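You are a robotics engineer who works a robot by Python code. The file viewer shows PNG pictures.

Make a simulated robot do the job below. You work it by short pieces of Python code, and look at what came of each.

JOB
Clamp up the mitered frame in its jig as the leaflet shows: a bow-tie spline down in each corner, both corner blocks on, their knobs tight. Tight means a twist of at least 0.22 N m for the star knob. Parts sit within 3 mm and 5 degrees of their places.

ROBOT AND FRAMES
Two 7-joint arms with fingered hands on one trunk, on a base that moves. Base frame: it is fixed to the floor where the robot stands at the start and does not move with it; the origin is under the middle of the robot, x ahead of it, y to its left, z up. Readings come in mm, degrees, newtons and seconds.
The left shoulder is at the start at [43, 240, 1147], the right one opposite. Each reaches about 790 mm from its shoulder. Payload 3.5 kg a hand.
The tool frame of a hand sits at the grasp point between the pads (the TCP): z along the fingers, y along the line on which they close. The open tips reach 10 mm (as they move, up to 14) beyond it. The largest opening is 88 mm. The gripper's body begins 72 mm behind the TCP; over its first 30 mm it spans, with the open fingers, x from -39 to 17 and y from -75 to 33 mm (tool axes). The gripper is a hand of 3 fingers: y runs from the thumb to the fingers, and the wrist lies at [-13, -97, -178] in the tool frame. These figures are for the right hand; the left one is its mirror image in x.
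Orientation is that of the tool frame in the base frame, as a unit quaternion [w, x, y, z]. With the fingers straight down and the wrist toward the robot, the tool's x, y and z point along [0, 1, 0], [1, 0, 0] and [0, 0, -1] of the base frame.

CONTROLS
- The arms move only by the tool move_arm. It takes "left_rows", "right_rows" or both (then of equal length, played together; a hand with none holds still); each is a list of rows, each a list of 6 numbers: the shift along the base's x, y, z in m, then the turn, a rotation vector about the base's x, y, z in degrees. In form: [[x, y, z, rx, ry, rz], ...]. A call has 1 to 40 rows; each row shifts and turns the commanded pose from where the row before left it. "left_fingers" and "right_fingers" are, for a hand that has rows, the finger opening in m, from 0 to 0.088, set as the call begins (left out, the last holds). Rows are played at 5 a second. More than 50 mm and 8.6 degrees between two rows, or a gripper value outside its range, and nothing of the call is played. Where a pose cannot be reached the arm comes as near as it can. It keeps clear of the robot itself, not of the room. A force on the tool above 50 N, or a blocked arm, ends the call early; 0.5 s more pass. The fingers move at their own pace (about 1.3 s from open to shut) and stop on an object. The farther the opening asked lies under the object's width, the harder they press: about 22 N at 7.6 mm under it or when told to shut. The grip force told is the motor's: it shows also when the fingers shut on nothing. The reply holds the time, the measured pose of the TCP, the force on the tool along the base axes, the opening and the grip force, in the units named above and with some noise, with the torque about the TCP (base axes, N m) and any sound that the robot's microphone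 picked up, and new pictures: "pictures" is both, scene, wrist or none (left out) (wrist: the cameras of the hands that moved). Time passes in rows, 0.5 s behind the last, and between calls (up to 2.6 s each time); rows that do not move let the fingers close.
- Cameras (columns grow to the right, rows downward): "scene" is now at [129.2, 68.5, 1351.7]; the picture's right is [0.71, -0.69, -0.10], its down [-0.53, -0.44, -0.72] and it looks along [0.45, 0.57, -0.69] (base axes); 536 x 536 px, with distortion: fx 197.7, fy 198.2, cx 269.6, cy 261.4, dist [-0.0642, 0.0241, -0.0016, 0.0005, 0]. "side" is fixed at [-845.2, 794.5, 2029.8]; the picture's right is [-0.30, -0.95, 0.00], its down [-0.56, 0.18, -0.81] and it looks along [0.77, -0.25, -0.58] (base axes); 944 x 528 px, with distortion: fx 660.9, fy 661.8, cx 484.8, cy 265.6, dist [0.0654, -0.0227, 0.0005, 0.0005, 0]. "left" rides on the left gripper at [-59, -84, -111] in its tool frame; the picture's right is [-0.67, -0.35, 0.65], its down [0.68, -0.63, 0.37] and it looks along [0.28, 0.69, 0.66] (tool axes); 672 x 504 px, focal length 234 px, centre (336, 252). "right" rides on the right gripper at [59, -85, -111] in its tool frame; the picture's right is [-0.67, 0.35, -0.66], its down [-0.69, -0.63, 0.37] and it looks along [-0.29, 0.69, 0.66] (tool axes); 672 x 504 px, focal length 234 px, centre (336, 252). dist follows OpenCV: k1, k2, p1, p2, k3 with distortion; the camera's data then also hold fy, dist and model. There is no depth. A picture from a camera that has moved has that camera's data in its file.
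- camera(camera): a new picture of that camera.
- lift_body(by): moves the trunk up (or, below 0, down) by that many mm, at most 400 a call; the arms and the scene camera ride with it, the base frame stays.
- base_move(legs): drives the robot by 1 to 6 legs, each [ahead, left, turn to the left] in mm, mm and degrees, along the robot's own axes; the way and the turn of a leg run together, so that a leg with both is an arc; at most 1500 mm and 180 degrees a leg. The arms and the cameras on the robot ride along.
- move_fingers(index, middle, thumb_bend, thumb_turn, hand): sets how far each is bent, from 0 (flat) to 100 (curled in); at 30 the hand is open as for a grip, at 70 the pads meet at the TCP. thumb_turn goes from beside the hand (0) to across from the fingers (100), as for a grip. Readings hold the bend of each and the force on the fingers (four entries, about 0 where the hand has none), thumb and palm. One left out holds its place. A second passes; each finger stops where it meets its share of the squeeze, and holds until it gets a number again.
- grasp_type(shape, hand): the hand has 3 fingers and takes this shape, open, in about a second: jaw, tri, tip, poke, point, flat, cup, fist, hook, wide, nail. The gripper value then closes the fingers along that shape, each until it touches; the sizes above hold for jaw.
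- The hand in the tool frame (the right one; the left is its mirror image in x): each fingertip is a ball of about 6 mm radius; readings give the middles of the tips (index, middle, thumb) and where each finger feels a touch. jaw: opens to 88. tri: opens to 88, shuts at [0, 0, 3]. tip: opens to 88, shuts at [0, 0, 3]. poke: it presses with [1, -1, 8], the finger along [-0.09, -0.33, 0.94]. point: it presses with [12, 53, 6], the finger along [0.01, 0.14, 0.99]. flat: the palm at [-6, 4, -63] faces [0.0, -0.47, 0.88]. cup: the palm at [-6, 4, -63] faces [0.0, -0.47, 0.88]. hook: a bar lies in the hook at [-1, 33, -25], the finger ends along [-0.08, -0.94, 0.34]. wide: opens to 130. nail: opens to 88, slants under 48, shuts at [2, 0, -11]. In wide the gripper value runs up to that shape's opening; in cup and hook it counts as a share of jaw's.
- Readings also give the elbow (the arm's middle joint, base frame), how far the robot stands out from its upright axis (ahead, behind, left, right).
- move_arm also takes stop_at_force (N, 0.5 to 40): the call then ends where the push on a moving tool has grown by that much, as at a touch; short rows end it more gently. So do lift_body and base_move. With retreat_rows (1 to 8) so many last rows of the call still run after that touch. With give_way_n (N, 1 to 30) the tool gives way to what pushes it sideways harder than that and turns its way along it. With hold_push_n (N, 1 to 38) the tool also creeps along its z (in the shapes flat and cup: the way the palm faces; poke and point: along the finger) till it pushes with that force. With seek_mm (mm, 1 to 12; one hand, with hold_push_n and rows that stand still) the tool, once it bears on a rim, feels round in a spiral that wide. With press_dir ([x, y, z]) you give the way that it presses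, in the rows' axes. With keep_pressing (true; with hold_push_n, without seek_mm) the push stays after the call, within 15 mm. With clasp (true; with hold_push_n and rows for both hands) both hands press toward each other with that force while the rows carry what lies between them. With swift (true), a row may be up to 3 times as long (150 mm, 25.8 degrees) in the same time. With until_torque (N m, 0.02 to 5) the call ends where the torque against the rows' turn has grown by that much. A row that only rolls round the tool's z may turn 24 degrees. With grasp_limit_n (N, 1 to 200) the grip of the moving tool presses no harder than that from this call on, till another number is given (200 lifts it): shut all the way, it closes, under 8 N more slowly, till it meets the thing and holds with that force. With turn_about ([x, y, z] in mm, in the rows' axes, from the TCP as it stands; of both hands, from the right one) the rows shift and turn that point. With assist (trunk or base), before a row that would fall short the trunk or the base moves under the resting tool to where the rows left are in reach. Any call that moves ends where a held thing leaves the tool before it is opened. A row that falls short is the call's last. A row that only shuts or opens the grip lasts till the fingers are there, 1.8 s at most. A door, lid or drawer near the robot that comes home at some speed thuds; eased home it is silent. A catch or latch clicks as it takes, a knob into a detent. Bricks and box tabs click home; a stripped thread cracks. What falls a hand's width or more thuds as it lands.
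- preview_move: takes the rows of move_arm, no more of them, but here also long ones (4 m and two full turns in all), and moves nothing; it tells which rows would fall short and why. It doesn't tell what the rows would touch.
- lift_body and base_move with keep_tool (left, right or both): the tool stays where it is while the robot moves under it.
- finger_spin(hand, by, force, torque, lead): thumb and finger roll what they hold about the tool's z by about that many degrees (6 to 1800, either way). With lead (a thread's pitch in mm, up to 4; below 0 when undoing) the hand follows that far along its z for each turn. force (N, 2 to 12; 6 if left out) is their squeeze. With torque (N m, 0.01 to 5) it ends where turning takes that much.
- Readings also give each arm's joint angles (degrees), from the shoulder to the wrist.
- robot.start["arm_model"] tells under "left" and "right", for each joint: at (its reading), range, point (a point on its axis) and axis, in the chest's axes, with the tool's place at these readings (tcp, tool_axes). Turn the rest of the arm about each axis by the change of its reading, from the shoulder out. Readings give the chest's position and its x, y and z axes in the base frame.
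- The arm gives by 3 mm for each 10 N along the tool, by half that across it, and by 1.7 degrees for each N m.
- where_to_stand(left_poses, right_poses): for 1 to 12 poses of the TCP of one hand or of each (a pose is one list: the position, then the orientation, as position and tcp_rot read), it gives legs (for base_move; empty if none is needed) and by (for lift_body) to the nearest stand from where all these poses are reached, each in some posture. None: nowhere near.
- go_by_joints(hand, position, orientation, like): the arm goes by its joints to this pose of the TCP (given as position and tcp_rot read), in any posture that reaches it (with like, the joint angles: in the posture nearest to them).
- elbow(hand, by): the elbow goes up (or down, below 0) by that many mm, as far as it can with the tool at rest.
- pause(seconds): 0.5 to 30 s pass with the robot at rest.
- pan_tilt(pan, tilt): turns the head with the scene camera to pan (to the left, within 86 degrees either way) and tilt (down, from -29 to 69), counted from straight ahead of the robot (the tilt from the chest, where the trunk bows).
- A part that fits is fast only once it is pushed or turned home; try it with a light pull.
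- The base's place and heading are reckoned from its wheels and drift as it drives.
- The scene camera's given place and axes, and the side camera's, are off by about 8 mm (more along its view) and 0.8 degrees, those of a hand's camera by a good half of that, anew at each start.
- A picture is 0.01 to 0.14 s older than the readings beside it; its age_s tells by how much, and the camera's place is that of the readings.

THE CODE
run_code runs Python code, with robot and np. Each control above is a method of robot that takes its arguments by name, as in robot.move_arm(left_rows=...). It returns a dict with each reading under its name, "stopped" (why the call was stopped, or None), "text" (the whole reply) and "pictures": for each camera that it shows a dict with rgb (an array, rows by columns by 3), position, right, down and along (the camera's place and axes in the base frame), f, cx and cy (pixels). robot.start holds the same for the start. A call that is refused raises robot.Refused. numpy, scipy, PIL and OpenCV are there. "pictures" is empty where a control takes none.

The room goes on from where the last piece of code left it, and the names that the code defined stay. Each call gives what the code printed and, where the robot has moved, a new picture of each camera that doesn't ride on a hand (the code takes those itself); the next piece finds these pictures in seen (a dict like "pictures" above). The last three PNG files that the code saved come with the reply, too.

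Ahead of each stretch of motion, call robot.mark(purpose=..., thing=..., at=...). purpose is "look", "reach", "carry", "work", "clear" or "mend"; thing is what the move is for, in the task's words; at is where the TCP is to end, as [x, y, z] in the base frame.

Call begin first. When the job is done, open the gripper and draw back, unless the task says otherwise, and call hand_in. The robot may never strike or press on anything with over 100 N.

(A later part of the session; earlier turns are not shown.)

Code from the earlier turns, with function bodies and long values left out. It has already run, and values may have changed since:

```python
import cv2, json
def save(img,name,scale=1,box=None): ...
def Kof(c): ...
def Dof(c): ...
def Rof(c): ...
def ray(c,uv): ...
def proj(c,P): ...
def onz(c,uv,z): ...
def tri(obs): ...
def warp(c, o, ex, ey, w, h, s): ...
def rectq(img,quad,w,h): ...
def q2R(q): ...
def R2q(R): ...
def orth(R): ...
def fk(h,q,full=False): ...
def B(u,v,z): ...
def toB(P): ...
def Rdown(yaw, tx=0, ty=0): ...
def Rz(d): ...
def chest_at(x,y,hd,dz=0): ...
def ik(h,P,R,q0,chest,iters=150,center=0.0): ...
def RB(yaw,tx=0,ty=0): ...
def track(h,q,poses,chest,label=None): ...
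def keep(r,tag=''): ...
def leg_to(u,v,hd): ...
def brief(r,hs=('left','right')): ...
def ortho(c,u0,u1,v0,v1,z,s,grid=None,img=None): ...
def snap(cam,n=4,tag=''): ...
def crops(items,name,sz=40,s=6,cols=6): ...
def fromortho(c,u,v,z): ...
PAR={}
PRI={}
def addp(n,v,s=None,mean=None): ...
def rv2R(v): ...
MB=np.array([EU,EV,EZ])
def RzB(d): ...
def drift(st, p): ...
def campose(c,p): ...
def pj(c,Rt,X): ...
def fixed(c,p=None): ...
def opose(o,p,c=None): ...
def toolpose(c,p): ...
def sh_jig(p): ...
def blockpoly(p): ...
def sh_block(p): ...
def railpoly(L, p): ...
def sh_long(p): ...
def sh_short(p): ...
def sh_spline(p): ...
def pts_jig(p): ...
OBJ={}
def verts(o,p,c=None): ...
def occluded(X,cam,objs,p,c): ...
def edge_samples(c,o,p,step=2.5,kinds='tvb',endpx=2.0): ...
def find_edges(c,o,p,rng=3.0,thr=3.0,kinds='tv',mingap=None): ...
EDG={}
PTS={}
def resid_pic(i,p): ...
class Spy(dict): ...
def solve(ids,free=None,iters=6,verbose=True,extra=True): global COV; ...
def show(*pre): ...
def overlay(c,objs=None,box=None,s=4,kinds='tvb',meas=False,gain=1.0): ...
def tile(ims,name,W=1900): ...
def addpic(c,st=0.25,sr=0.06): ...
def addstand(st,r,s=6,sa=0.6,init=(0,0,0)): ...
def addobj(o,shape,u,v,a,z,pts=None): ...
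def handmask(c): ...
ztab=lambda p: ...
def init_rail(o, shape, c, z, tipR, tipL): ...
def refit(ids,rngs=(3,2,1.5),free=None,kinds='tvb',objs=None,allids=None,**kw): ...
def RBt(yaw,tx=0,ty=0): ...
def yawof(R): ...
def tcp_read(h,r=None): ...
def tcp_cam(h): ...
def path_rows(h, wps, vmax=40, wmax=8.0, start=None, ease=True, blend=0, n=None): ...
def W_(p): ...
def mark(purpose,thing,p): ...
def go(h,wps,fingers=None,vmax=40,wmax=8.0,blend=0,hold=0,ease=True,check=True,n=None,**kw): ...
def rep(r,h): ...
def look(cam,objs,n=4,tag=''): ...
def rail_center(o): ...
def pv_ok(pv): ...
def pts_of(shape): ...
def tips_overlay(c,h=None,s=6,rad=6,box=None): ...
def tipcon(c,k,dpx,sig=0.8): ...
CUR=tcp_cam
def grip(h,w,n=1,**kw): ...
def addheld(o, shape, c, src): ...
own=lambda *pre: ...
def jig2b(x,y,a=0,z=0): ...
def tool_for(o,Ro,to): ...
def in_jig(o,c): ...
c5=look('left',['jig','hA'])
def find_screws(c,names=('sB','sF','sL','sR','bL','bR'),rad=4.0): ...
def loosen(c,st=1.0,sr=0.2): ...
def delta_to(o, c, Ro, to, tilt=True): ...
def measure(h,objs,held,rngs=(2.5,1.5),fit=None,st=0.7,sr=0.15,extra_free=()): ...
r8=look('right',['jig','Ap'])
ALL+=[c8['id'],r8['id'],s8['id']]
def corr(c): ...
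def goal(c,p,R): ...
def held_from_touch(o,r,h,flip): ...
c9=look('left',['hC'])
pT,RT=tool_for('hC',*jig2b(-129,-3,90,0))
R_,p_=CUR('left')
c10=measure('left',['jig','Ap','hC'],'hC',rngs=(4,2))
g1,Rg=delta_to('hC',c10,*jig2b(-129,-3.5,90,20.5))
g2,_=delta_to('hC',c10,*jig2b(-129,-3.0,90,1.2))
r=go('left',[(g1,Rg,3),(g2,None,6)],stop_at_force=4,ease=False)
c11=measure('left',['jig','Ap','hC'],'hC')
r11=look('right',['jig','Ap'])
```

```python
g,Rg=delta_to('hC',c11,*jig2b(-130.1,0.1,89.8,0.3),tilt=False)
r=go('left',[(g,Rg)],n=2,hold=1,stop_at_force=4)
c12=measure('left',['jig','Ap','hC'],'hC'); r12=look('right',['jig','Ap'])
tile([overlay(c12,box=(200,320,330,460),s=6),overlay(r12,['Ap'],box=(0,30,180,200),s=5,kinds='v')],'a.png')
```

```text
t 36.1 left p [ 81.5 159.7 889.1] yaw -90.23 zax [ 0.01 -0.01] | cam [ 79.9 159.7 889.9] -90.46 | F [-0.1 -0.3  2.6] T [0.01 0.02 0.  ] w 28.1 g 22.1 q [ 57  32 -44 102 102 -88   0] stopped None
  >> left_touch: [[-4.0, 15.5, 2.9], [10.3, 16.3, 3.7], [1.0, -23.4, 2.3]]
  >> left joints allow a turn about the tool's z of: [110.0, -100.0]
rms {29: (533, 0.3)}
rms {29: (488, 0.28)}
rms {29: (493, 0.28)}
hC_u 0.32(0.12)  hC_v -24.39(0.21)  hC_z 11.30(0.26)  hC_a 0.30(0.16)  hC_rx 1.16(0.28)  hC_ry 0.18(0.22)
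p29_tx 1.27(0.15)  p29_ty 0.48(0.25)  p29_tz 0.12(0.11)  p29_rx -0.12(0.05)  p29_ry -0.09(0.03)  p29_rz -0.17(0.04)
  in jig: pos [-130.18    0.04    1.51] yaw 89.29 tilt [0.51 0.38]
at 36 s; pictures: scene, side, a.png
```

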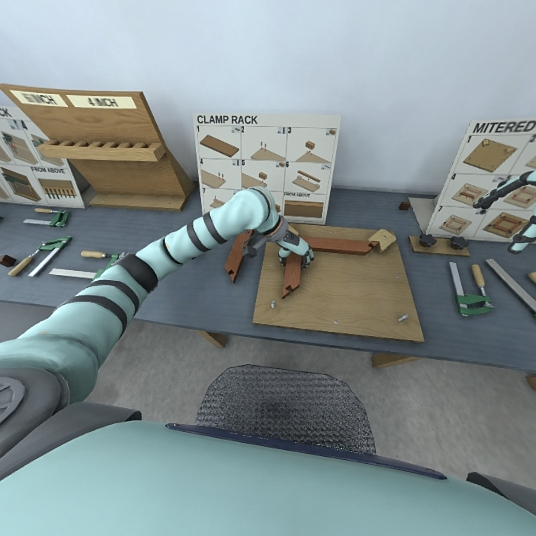

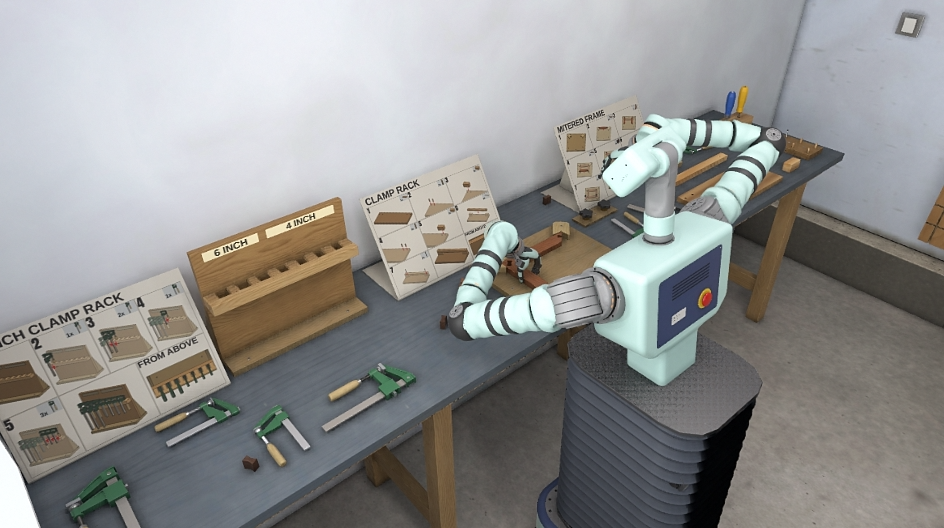

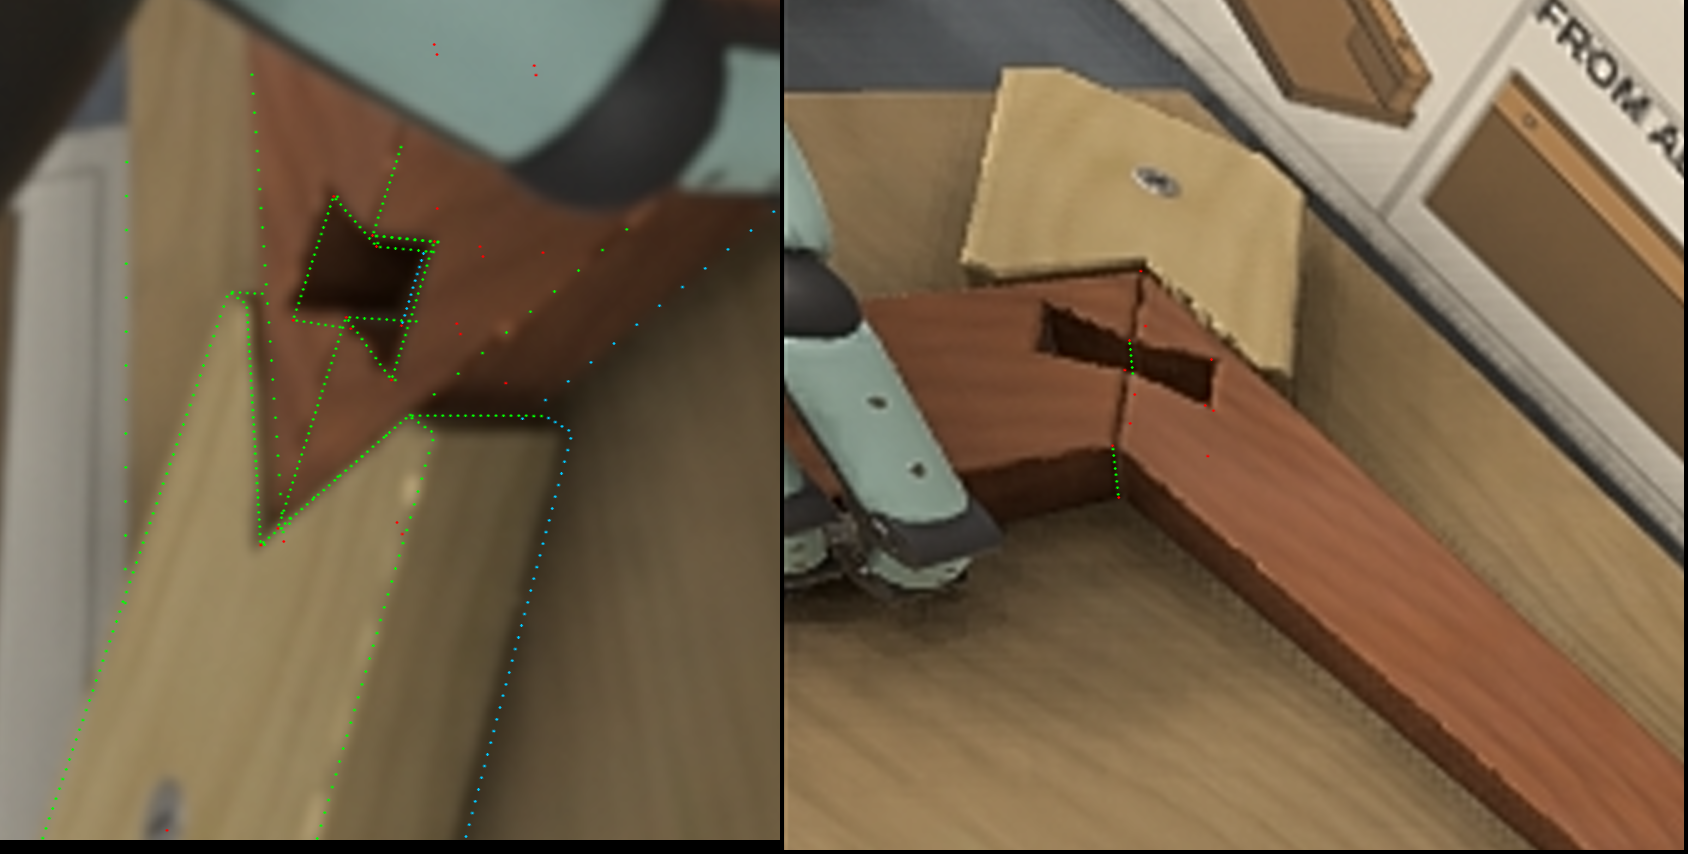

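```python
def pj(c,Rt,X,p=None):
    R,t=Rt[:2]; q=(X-t)@R; z=np.maximum(q[...,2],1e-3); x=q[...,0]/z; y=q[...,1]/z
    if 'dist' in c:
        k1,k2,p1,p2,k3=c['dist']; r2=x*x+y*y; f=1+k1*r2+k2*r2**2
        x,y=x*f+2*p1*x*y+p2*(r2+2*x*x),y*f+p1*(r2+2*y*y)+2*p2*x*y
    df,dx,dy=Rt[2]
    return np.stack([(c['f']+df)*x+c['cx']+dx,(c.get('fy',c['f'])+df)*y+c['cy']+dy],-1)
_campose=campose
def campose(c,p):
    R,t=_campose(c,p); k=c['cam']; return R,t,(p[k+'_df'],p[k+'_dx'],p[k+'_dy'])
def fixed(c,p=None):
    R,t,(df,dx,dy)=campose(c,p or PAR); Rw=MB.T@R
    d={k:v for k,v in c.items() if k not in('_R','_t')}
    d.update(position=B(*t),right=Rw[:,0],down=Rw[:,1],along=Rw[:,2],f=c['f']+df,fy=c.get('fy',c['f'])+df,cx=c['cx']+dx,cy=c['cy']+dy); return d
for k in('left','right','scene','side'):
    addp(k+'_df',0,1.0); addp(k+'_dx',0,1.0); addp(k+'_dy',0,1.0)
def placed(o,shape,x,y,a):
    R,t=jig2b(x,y); addobj(o,shape,t[0],t[1],PAR['jig_a']+a,'zj',pts_of(shape))
placed('Cp',sh_short,-130,0,89.5)
s12=look('scene',['jig','Ap','Cp','B'])
c12['objs']=['jig','Ap','Cp']; EDG[c12['id']]={}; r12['objs']=['jig','Ap','Cp']
def armmask(c,polys):
    m=np.zeros(c['rgb'].shape[:2],np.uint8)
    for p in polys: cv2.fillPoly(m,[np.array(p,np.int32)],1)
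    c['mask']=(m>0) if c.get('mask') is None else c['mask']|(m>0)
armmask(r12,[[(0,60),(15,85),(45,135),(35,158),(0,155)]]); armmask(s12,[[(200,185),(280,185),(292,222),(320,245),(316,268),(275,268),(240,258),(200,270)]])
for c in(r12,s12): loosen(c,0.7,0.12); PTS[c['id']]={'jig':find_screws(c)}
for i in (c5['id'],): pass
ALL+=[c10['id'],c12['id'],r12['id'],s12['id']]; ALL.remove(c10['id'])
refit([c12['id'],r12['id'],s12['id']],(2,1.5),allids=ALL)
refit(ALL,(1.5,))
show('left','right','scene','j','a','b','t','z','rL','rS','rW','rT','sl'); print(in_jig('Ap',r8)); print(in_jig('Cp',r8))
tile([overlay(c12,box=(200,320,330,460),s=6),overlay(r12,box=(0,30,180,200),s=5),overlay(c12,['Cp'],box=(360,180,520,290),s=6),overlay(s12,box=(250,210,340,320),s=7)],'a.png')
```

```text
rms {0: (331, 0.11), 1: (112, 0.13), 2: (478, 0.16), 8: (304, 0.1), 9: (445, 0.22), 10: (295, 0.1), 11: (633, 0.18), 12: (622, 0.17), 15: (488, 0.17), 17: (433, 0.23), 21: (157, 0.2), 22: (500, 0.11), 23: (273, 0.12), 29: (507, 0.24), 30: (531, 0.11), 31: (206, 0.11)}
rms {0: (337, 0.1), 1: (114, 0.13), 2: (486, 0.17), 8: (302, 0.09), 9: (450, 0.22), 10: (296, 0.11), 11: (633, 0.18), 12: (626, 0.17), 15: (530, 0.18), 17: (435, 0.24), 21: (157, 0.2), 22: (498, 0.11), 23: (273, 0.11), 29: (514, 0.26), 30: (531, 0.11), 31: (206, 0.11)}
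left_tx 3.94(0.35)  left_ty -2.26(0.35)  left_tz -9.96(0.72)  left_rx 0.14(0.09)  left_ry 0.31(0.10)  left_rz -0.30(0.06)  left_df -0.77(0.43)  left_dx 0.39(0.41)  left_dy 0.46(0.37)
right_tx -2.60(0.54)  right_ty -0.07(0.57)  right_tz -5.19(1.44)  right_rx 0.53(0.11)  right_ry 0.34(0.17)  right_rz 0.05(0.07)  right_df 0.12(0.70)  right_dx -1.68(0.60)  right_dy 0.09(0.41)
scene_tx -3.39(1.35)  scene_ty -1.60(1.20)  scene_tz -5.61(2.27)  scene_rx -0.14(0.20)  scene_ry 0.02(0.11)  scene_rz 1.02(0.08)  scene_df 0.00(0.73)  scene_dx 0.17(0.54)  scene_dy -0.01(0.70)
jW 390.16(0.29)  jD 329.53(0.28)  jT 16.36(0.14)  jI 24.54(0.13)  jig_u 187.29(0.40)  jig_v 159.67(0.55)  jig_a -0.21(0.07)
aX 130.61(0.14)  aY 100.66(0.16)
bH 19.32(0.10)  bW 52.09(0.12)  bN 20.46(0.21)  bL 53.75(0.17)  bC 8.03(0.25)  bS 27.91(0.19)
tX 150.46(0.42)  tY 119.93(0.43)  tH 27.94(0.95)
zj 877.12(0.56)
rL 260.17(0.27)
rS 200.33(0.24)
rW 40.05(0.07)
rT 17.16(0.09)
slP 28.27(0.08)  slA 9.67(0.18)  slB 15.41(0.25)  slD 13.22(0.08)
pos [ 0.4  99.89  0.  ] yaw -0.07 tilt [0. 0.]
pos [-129.97   -0.13    0.  ] yaw 89.71 tilt [0. 0.]
at 36 s; pictures: a.png
```

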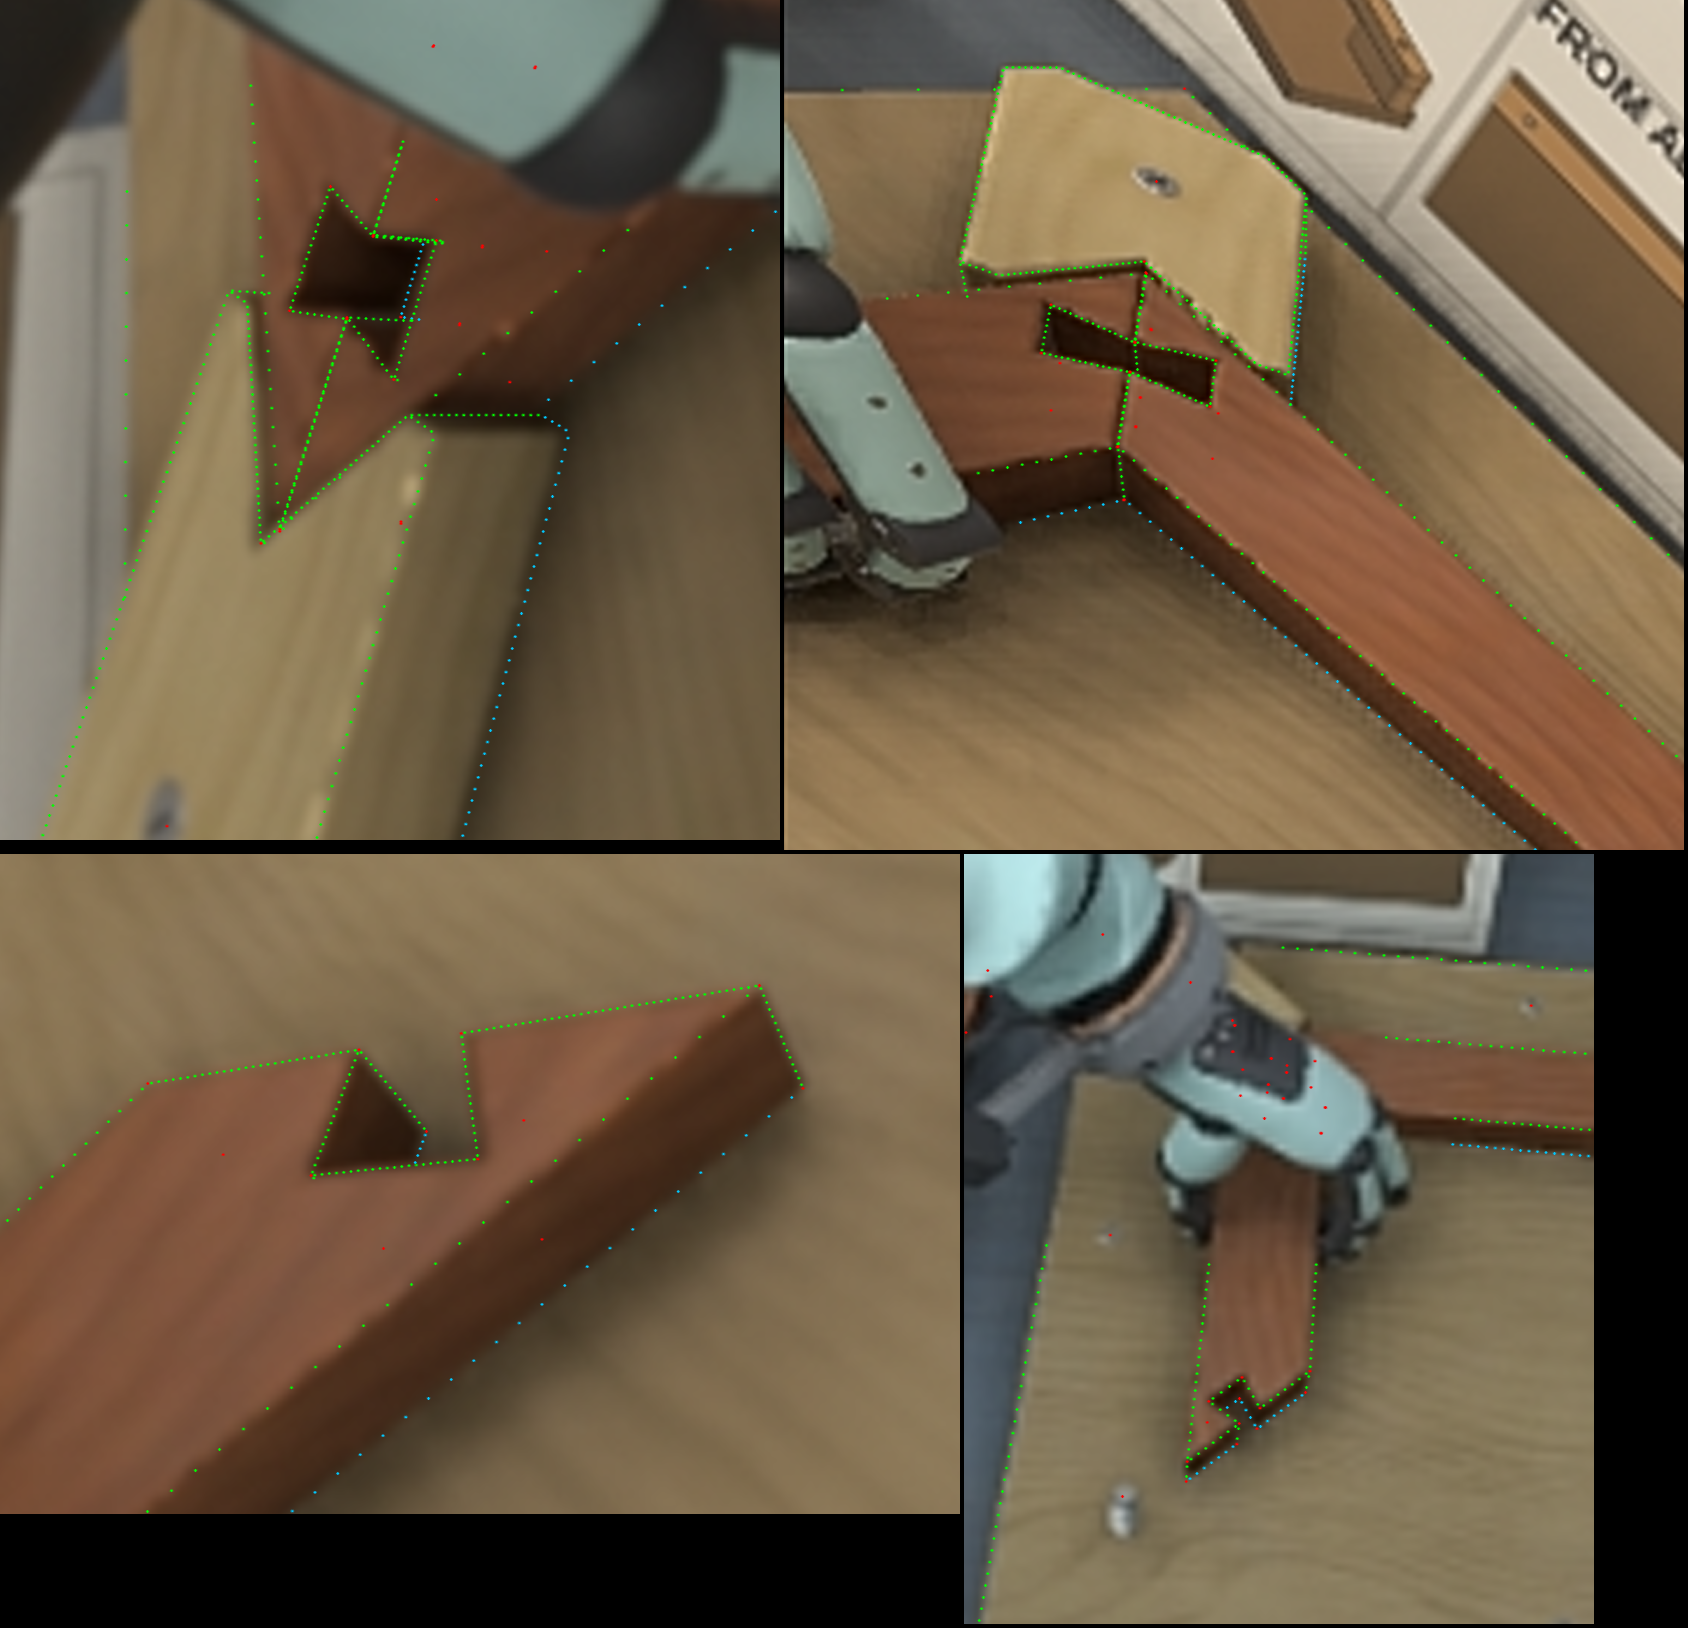

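```python
cB=rail_center('B'); yb=PAR['B_a']; print(cB,yb)
R_,p_=CUR('left')
mark('clear','short rail of the frame',p_+[0,0,40])
r=grip('left',60)
mark('reach','short rail of the frame',(cB[0],cB[1],872.5))
r=go('left',[(p_+[0,0,40],None,25),((-50,190,932),RBt(yb)),((cB[0],cB[1],905),RBt(yb),30)],blend=0.9,vmax=44)
c13=measure('left',['B','jig','Ap','Cp'],None)
tile([overlay(c13,box=(0,0,672,504),s=2.5)],'a.png')
```

```text
[-87.29 199.35 860.76] -96.18270445746867
t 37.5 left p [ 82.  159.7 889.3] yaw -90.12 zax [ 0.01 -0.01] | cam [ 81.8 160.5 889.8] -90.34 | F [ 0.4  0.2 -0.5] T [-0.01 -0.01  0.01] w 59.6 g 0.1 q [ 57  32 -44 102 102 -88   0] stopped None
  >> left_mean force: [0.06, -0.3, 1.01]
  >> right_mean force: [-0.1, 0.01, -0.18]
  >> left joints allow a turn about the tool's z of: [110.0, -100.0]
  tips [[-4.9, 36.2, 4.1], [9.9, 35.5, 2.6], [-0.4, -37.4, 2.1]] ff [0.1, 0.0, 0.1, 0.0, 0.1, 0.1]
t 39.9 left p [-88.7 198.  901.8] yaw -96.05 zax [-0.  0.] | cam [-89.5 198.8 902.8] -96.17 | F [ 0.7 -0.3 -0.3] T [ 0.02 -0.02 -0.03] w 59.6 g 0.0 q [ 51  50 -33  96 125 -98 -24] stopped None
  >> left joints allow a turn about the tool's z of: [70.0, -130.0]
rms {32: (582, 0.26)}
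rms {32: (583, 0.27)}
rms {32: (583, 0.27)}
p32_tx 0.75(0.10)  p32_ty -1.03(0.19)  p32_tz -0.47(0.24)  p32_rx -0.05(0.05)  p32_ry -0.07(0.03)  p32_rz 0.15(0.03)
at 40 s; pictures: scene, side, a.png
```

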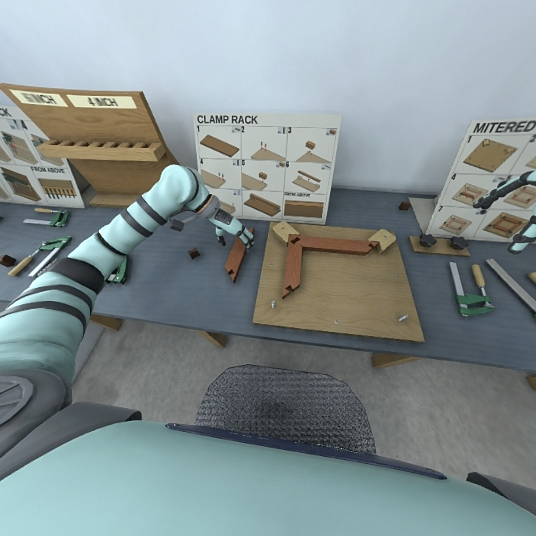

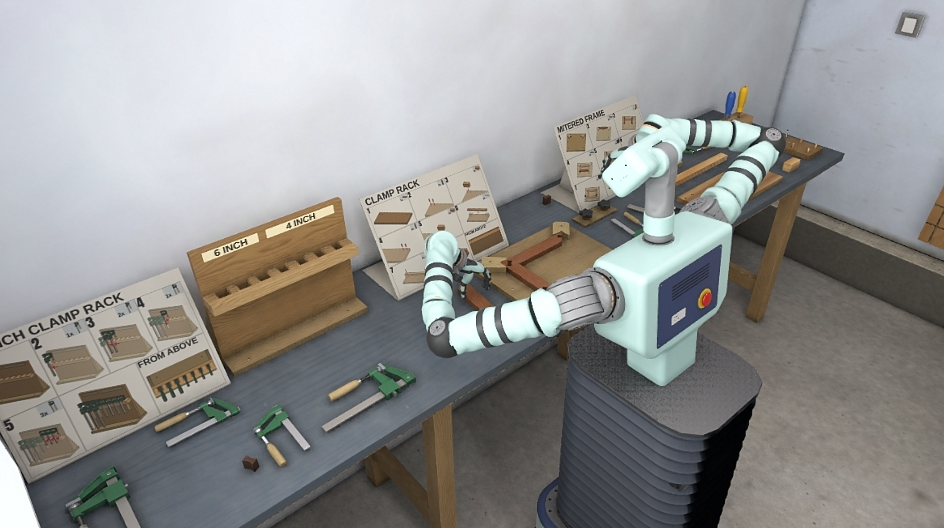

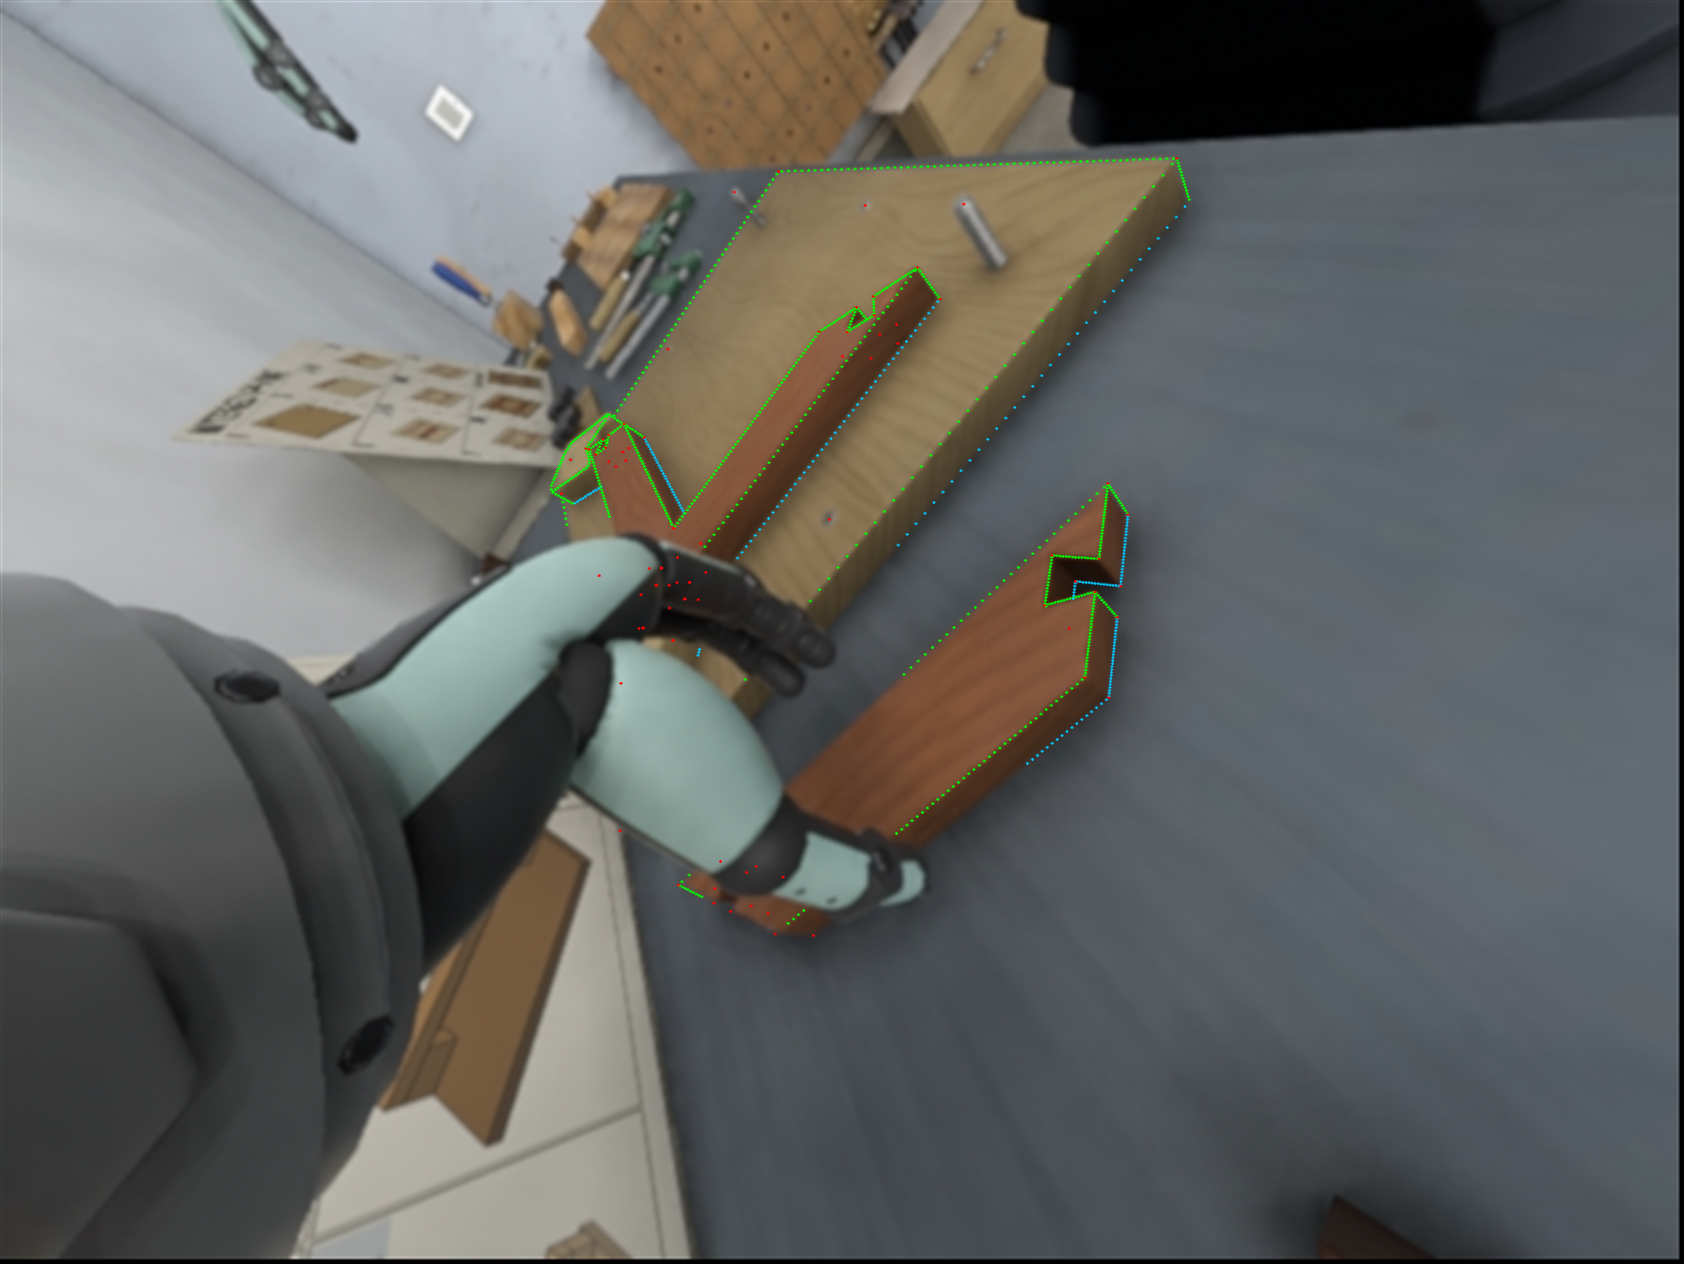

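```python
CMD={'left':np.array([cB[0],cB[1],905.]),'right':None}
_go=go
def go(h,wps,**kw):
    R0_,p0=CUR(h); r=_go(h,wps,**kw)
    if CMD[h] is not None:
        CMD[h]=CMD[h]+(np.array(wps[-1][0],float)-p0); print('   cam - cmd',(CUR(h)[1]-CMD[h]).round(1))
    return r
def gorel(h,d,dyaw=0,**kw):
    R0_,p0=CUR(h); return go(h,[(p0+np.array(d,float),RzB(dyaw)@R0_)],**kw)
r=gorel('left',(0,0,-31),vmax=15)
r=grip('left',0,n=3)
c14=look('left',['hB']); addheld('hB',sh_short,c14,'B'); t=r['left_touch']; print(t)
refit([c14['id']],(6,4,2,1.5),free=own('hB_'),extra=False); show('hB')
tile([overlay(c14,['hB'],s=3.5)],'a.png')
```

```text
t 41.0 left p [-88.3 198.3 871.3] yaw -96.05 zax [-0.  0.] | cam [-89.1 198.4 872.6] -96.19 | F [ 1.  -0.3  0.3] T [ 0.    0.   -0.02] w 59.6 g 0.0 q [ 48  48 -32  94 121 -98 -27] stopped None
  >> left joints allow a turn about the tool's z of: [210.0, -130.0]
   cam - cmd [-1.8 -0.9 -1.4]
t 42.9 left p [-88.2 198.2 871.5] yaw -96.05 zax [-0.  0.] | cam [-89.1 198.4 872.8] -96.18 | F [-0.4 -0.2 -0.6] T [-0.03 -0.03 -0.01] w 31.7 g 22.3 q [ 47  48 -32  94 121 -98 -27] stopped None
  >> left_mean force: [0.09, -0.19, 0.0]
  >> left_touch: [[-4.6, 18.5, 3.0], [8.9, 19.1, 3.1], [0.3, -21.1, 1.4]]
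  >> right_mean force: [0.03, -0.16, -0.17]
  >> left joints allow a turn about the tool's z of: [210.0, -130.0]
  tips [[-4.4, 21.5, 3.2], [9.5, 23.3, 2.4], [-0.1, -24.0, 1.8]] ff [12.7, 7.2, 0.0, 0.0, 19.8, 0.0]
[[-4.6, 18.5, 3.0], [8.9, 19.1, 3.1], [0.3, -21.1, 1.4]]
rms {33: (181, 0.18)}
hB_u 2.02(0.09)  hB_v 19.33(0.27)  hB_z 12.55(0.22)  hB_a 179.57(0.15)  hB_rx 0.03(0.31)  hB_ry 0.04(0.18)
at 43 s; pictures: scene, side, a.png
```

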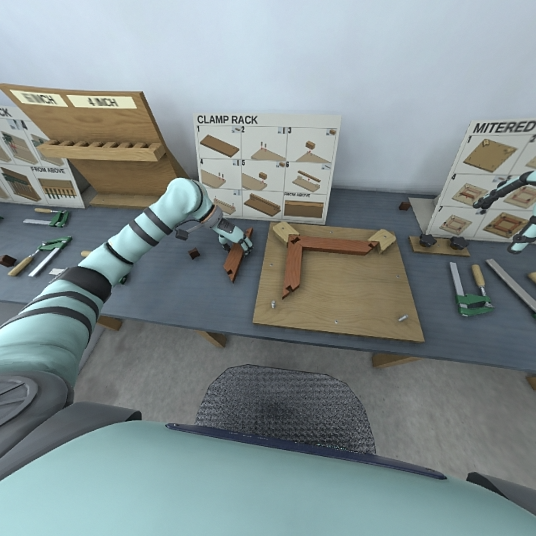

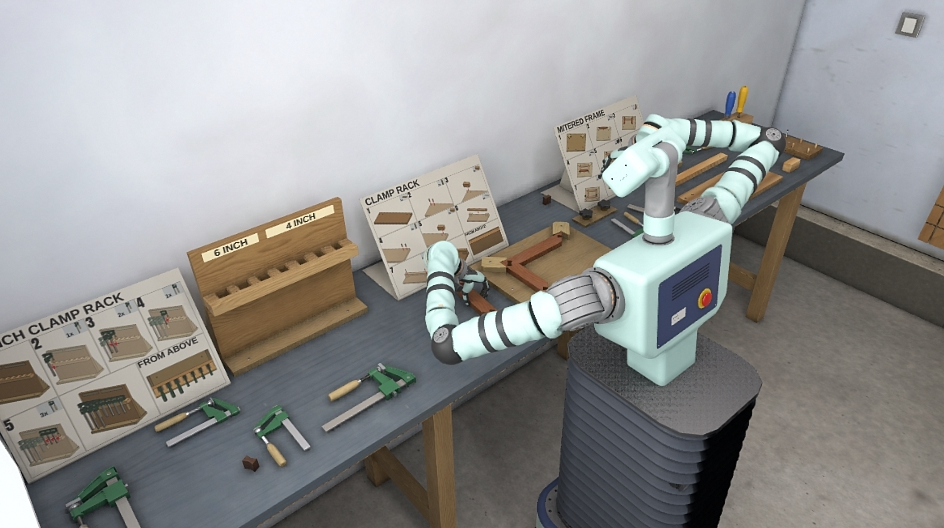

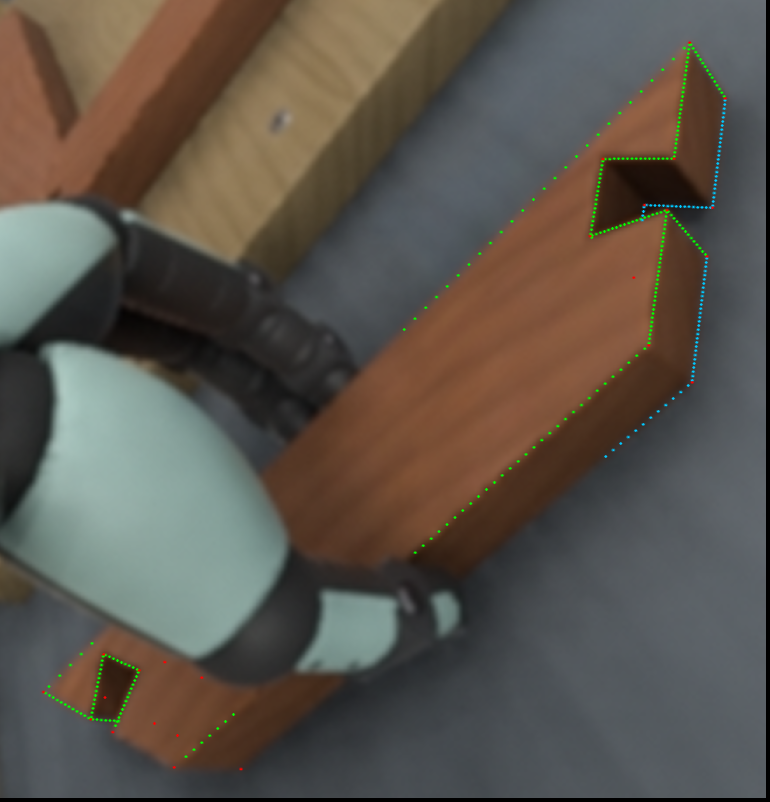

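```python
pT,RT=tool_for('hB',*jig2b(128.5,-3.5,-90,0)); print(pT,yawof(RT))
R_,p_=CUR('left')
mark('carry','short rail of the frame',pT)
r=go('left',[(p_+[0,0,45],None,25),((-20,190,942),RBt(-95)),((250,160,942),RBt(-90)),(pT+[0,0,25],RT,25)],blend=1.0,vmax=44)
c15=measure('left',['jig','Ap','Cp','hB'],'hB',rngs=(4,2)); r15=look('right',['jig','Ap'])
tile([overlay(c15,box=(0,0,672,504),s=2.5)],'a.png'); save(r15['rgb'],'b.png',2)
```

```text
[296.42 153.9  889.66] -90.6442508086242
t 46.6 left p [297.1 152.9 915.2] yaw -90.46 zax [ 0. -0.] | cam [296.4 154.8 914.8] -90.61 | F [-0.1  0.1 -0.7] T [ 0.01 -0.03 -0.01] w 30.5 g 21.6 q [ 78   0 -52  68  92 -80   4] stopped None
  >> left_touch: [[-3.7, 19.1, 3.0], [8.8, 18.6, 3.1], [-0.3, -21.1, 2.0]]
  >> left joints allow a turn about the tool's z of: [40.0, -90.0]
   cam - cmd [-1.8 -0.1 -1. ]
rms {34: (340, 0.2)}
rms {34: (338, 0.19)}
hB_u 2.52(0.09)  hB_v 19.32(0.19)  hB_z 12.77(0.19)  hB_a 179.09(0.15)  hB_rx 0.52(0.27)  hB_ry -0.39(0.17)
p34_tx 0.09(0.40)  p34_ty 0.15(0.35)  p34_tz -0.10(0.20)  p34_rx -0.08(0.07)  p34_ry -0.09(0.09)  p34_rz 0.13(0.07)
  in jig: pos [128.6   -1.89  24.93] yaw -89.36 tilt [0.39 0.61]
at 47 s; pictures: scene, side, a.png, b.png
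```

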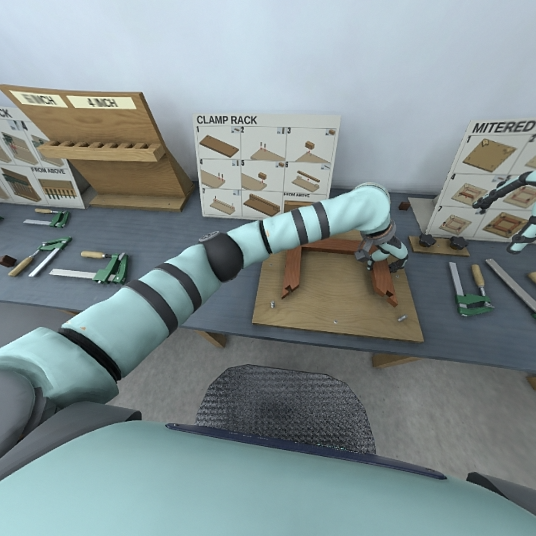

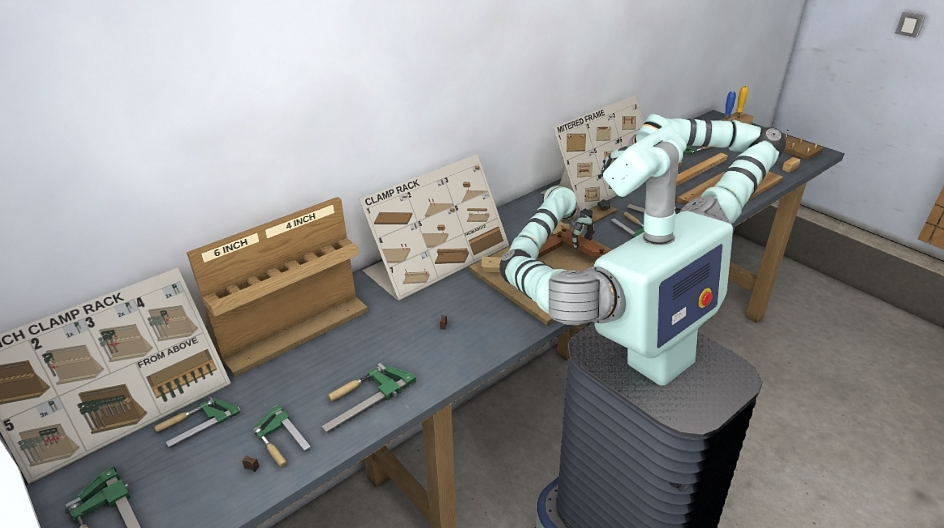

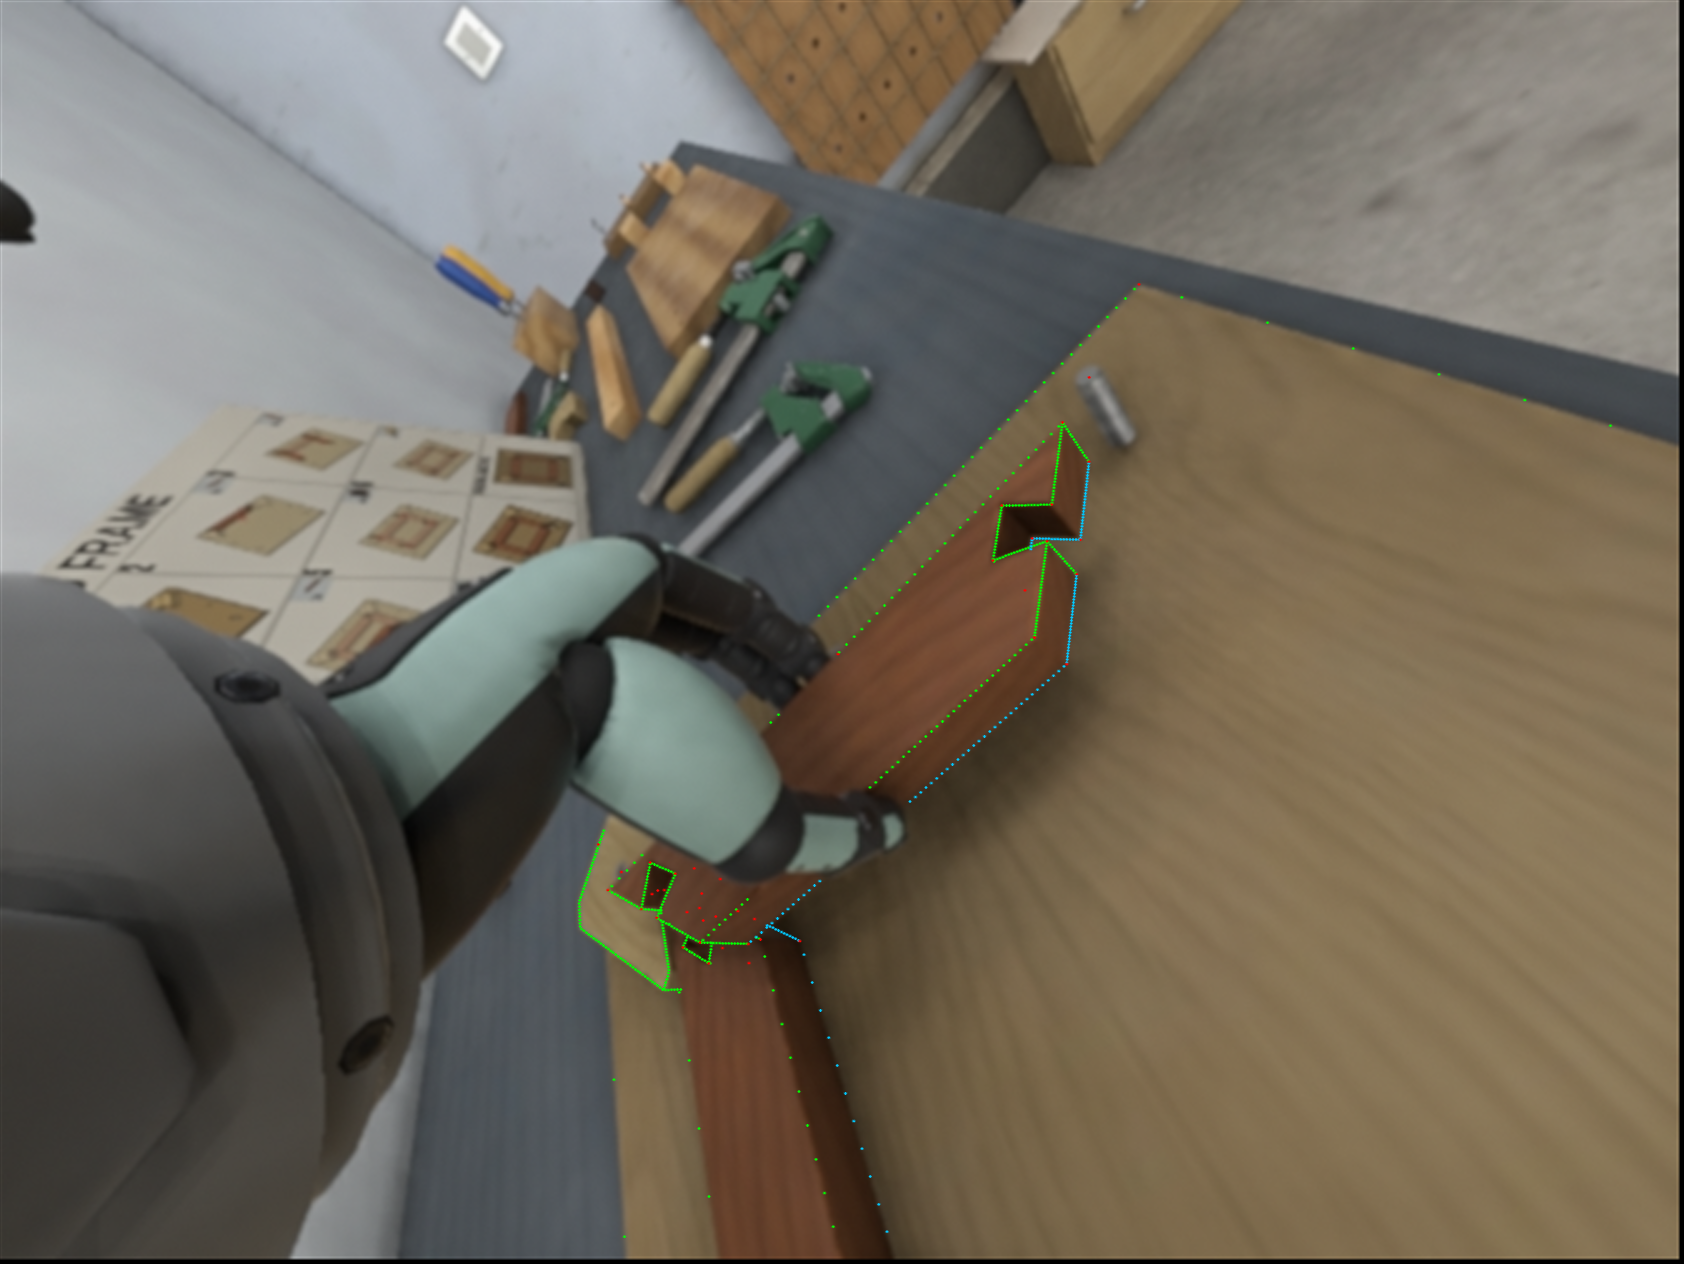

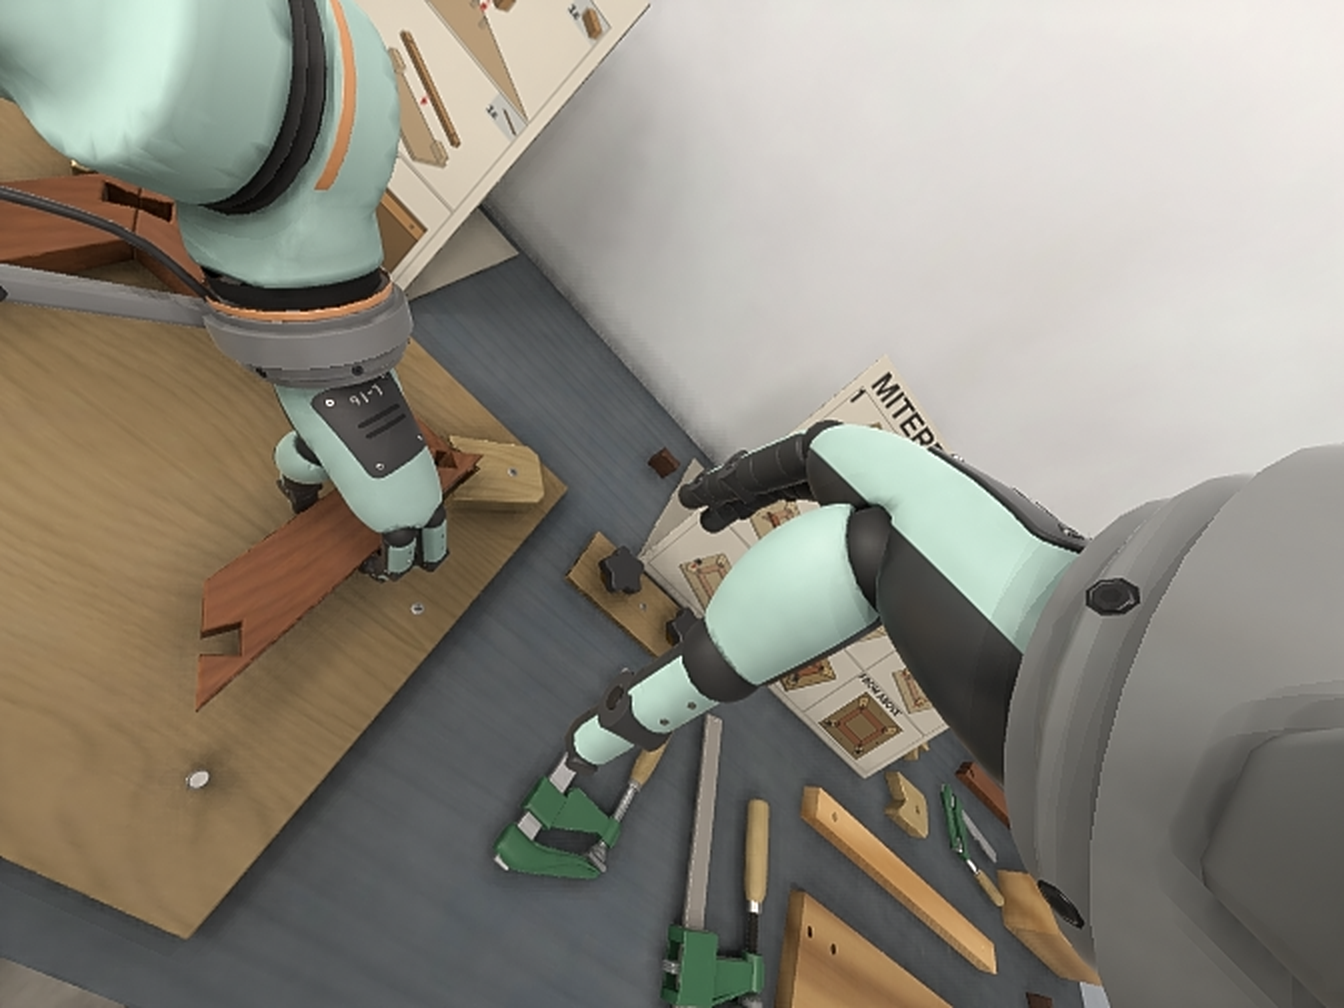

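```python
g1,Rg=delta_to('hB',c15,*jig2b(128.7,-3.8,-90,21)); g2,_=delta_to('hB',c15,*jig2b(128.7,-3.5,-90,2.0))
r=go('left',[(g1,Rg,3),(g2,None,6)],stop_at_force=4,ease=False)
c16=measure('left',['jig','Ap','Cp','hB'],'hB')
def rightcheck(o,hz,polys,objs):
    # fit the held rail from the other hand's camera as lying level at height hz
    c=look('right',objs); loosen(c,0.7,0.12); armmask(c,polys); PTS[c['id']]={'jig':find_screws(c)}
    refit([c['id']],(3,2,1.5),free=own(o+'_','p%d_'%c['id']),extra=False); print('  right cam:',in_jig(o,c)); return c
R,t=opose('hB',PAR,c16); placed('Bp',sh_short,129,-3,-90); zz=t[2]-PAR['zj']; OBJ['Bp']['z']=lambda p:p['zj']+zz-0.7
HP=[[(0,0),(215,0),(205,200),(226,250),(226,305),(175,310),(172,270),(135,275),(130,200),(0,165)]]
r16=rightcheck('Bp',zz,HP,['jig','Ap','Bp'])
tile([overlay(c16,box=(200,320,330,460),s=6),overlay(r16,box=(80,200,290,400),s=5)],'a.png')
```

```text
t 48.1 left p [299.2 151.4 890.4] yaw -90.93 zax [0.01 0.01] | cam [297.3 151.9 891.5] -91.09 | F [ 0.5 -0.4 -1.3] T [-0.02 -0.    0.  ] w 30.5 g 21.7 q [ 75  -1 -53  68  89 -77   1] stopped None
  >> left_touch: [[-3.8, 19.6, 3.4], [9.5, 18.3, 2.7], [0.1, -20.9, 2.6]]
  >> left joints allow a turn about the tool's z of: [40.0, -90.0]
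   cam - cmd [-0.9 -1.4 -1.3]
rms {36: (361, 0.19)}
rms {36: (357, 0.17)}
rms {36: (356, 0.17)}
hB_u 2.50(0.09)  hB_v 19.22(0.19)  hB_z 12.54(0.19)  hB_a 179.16(0.15)  hB_rx 0.76(0.27)  hB_ry -0.33(0.17)
p36_tx 0.43(0.35)  p36_ty -0.15(0.33)  p36_tz -0.13(0.19)  p36_rx -0.05(0.06)  p36_ry -0.17(0.09)  p36_rz 0.10(0.07)
  in jig: pos [130.08  -5.13   2.06] yaw -89.94 tilt [0.25 0.02]
rms {37: (220, 0.15)}
  right cam: pos [129.9   -4.82   1.36] yaw -90.16 tilt [0. 0.]
at 48 s; pictures: scene, side, a.png
```

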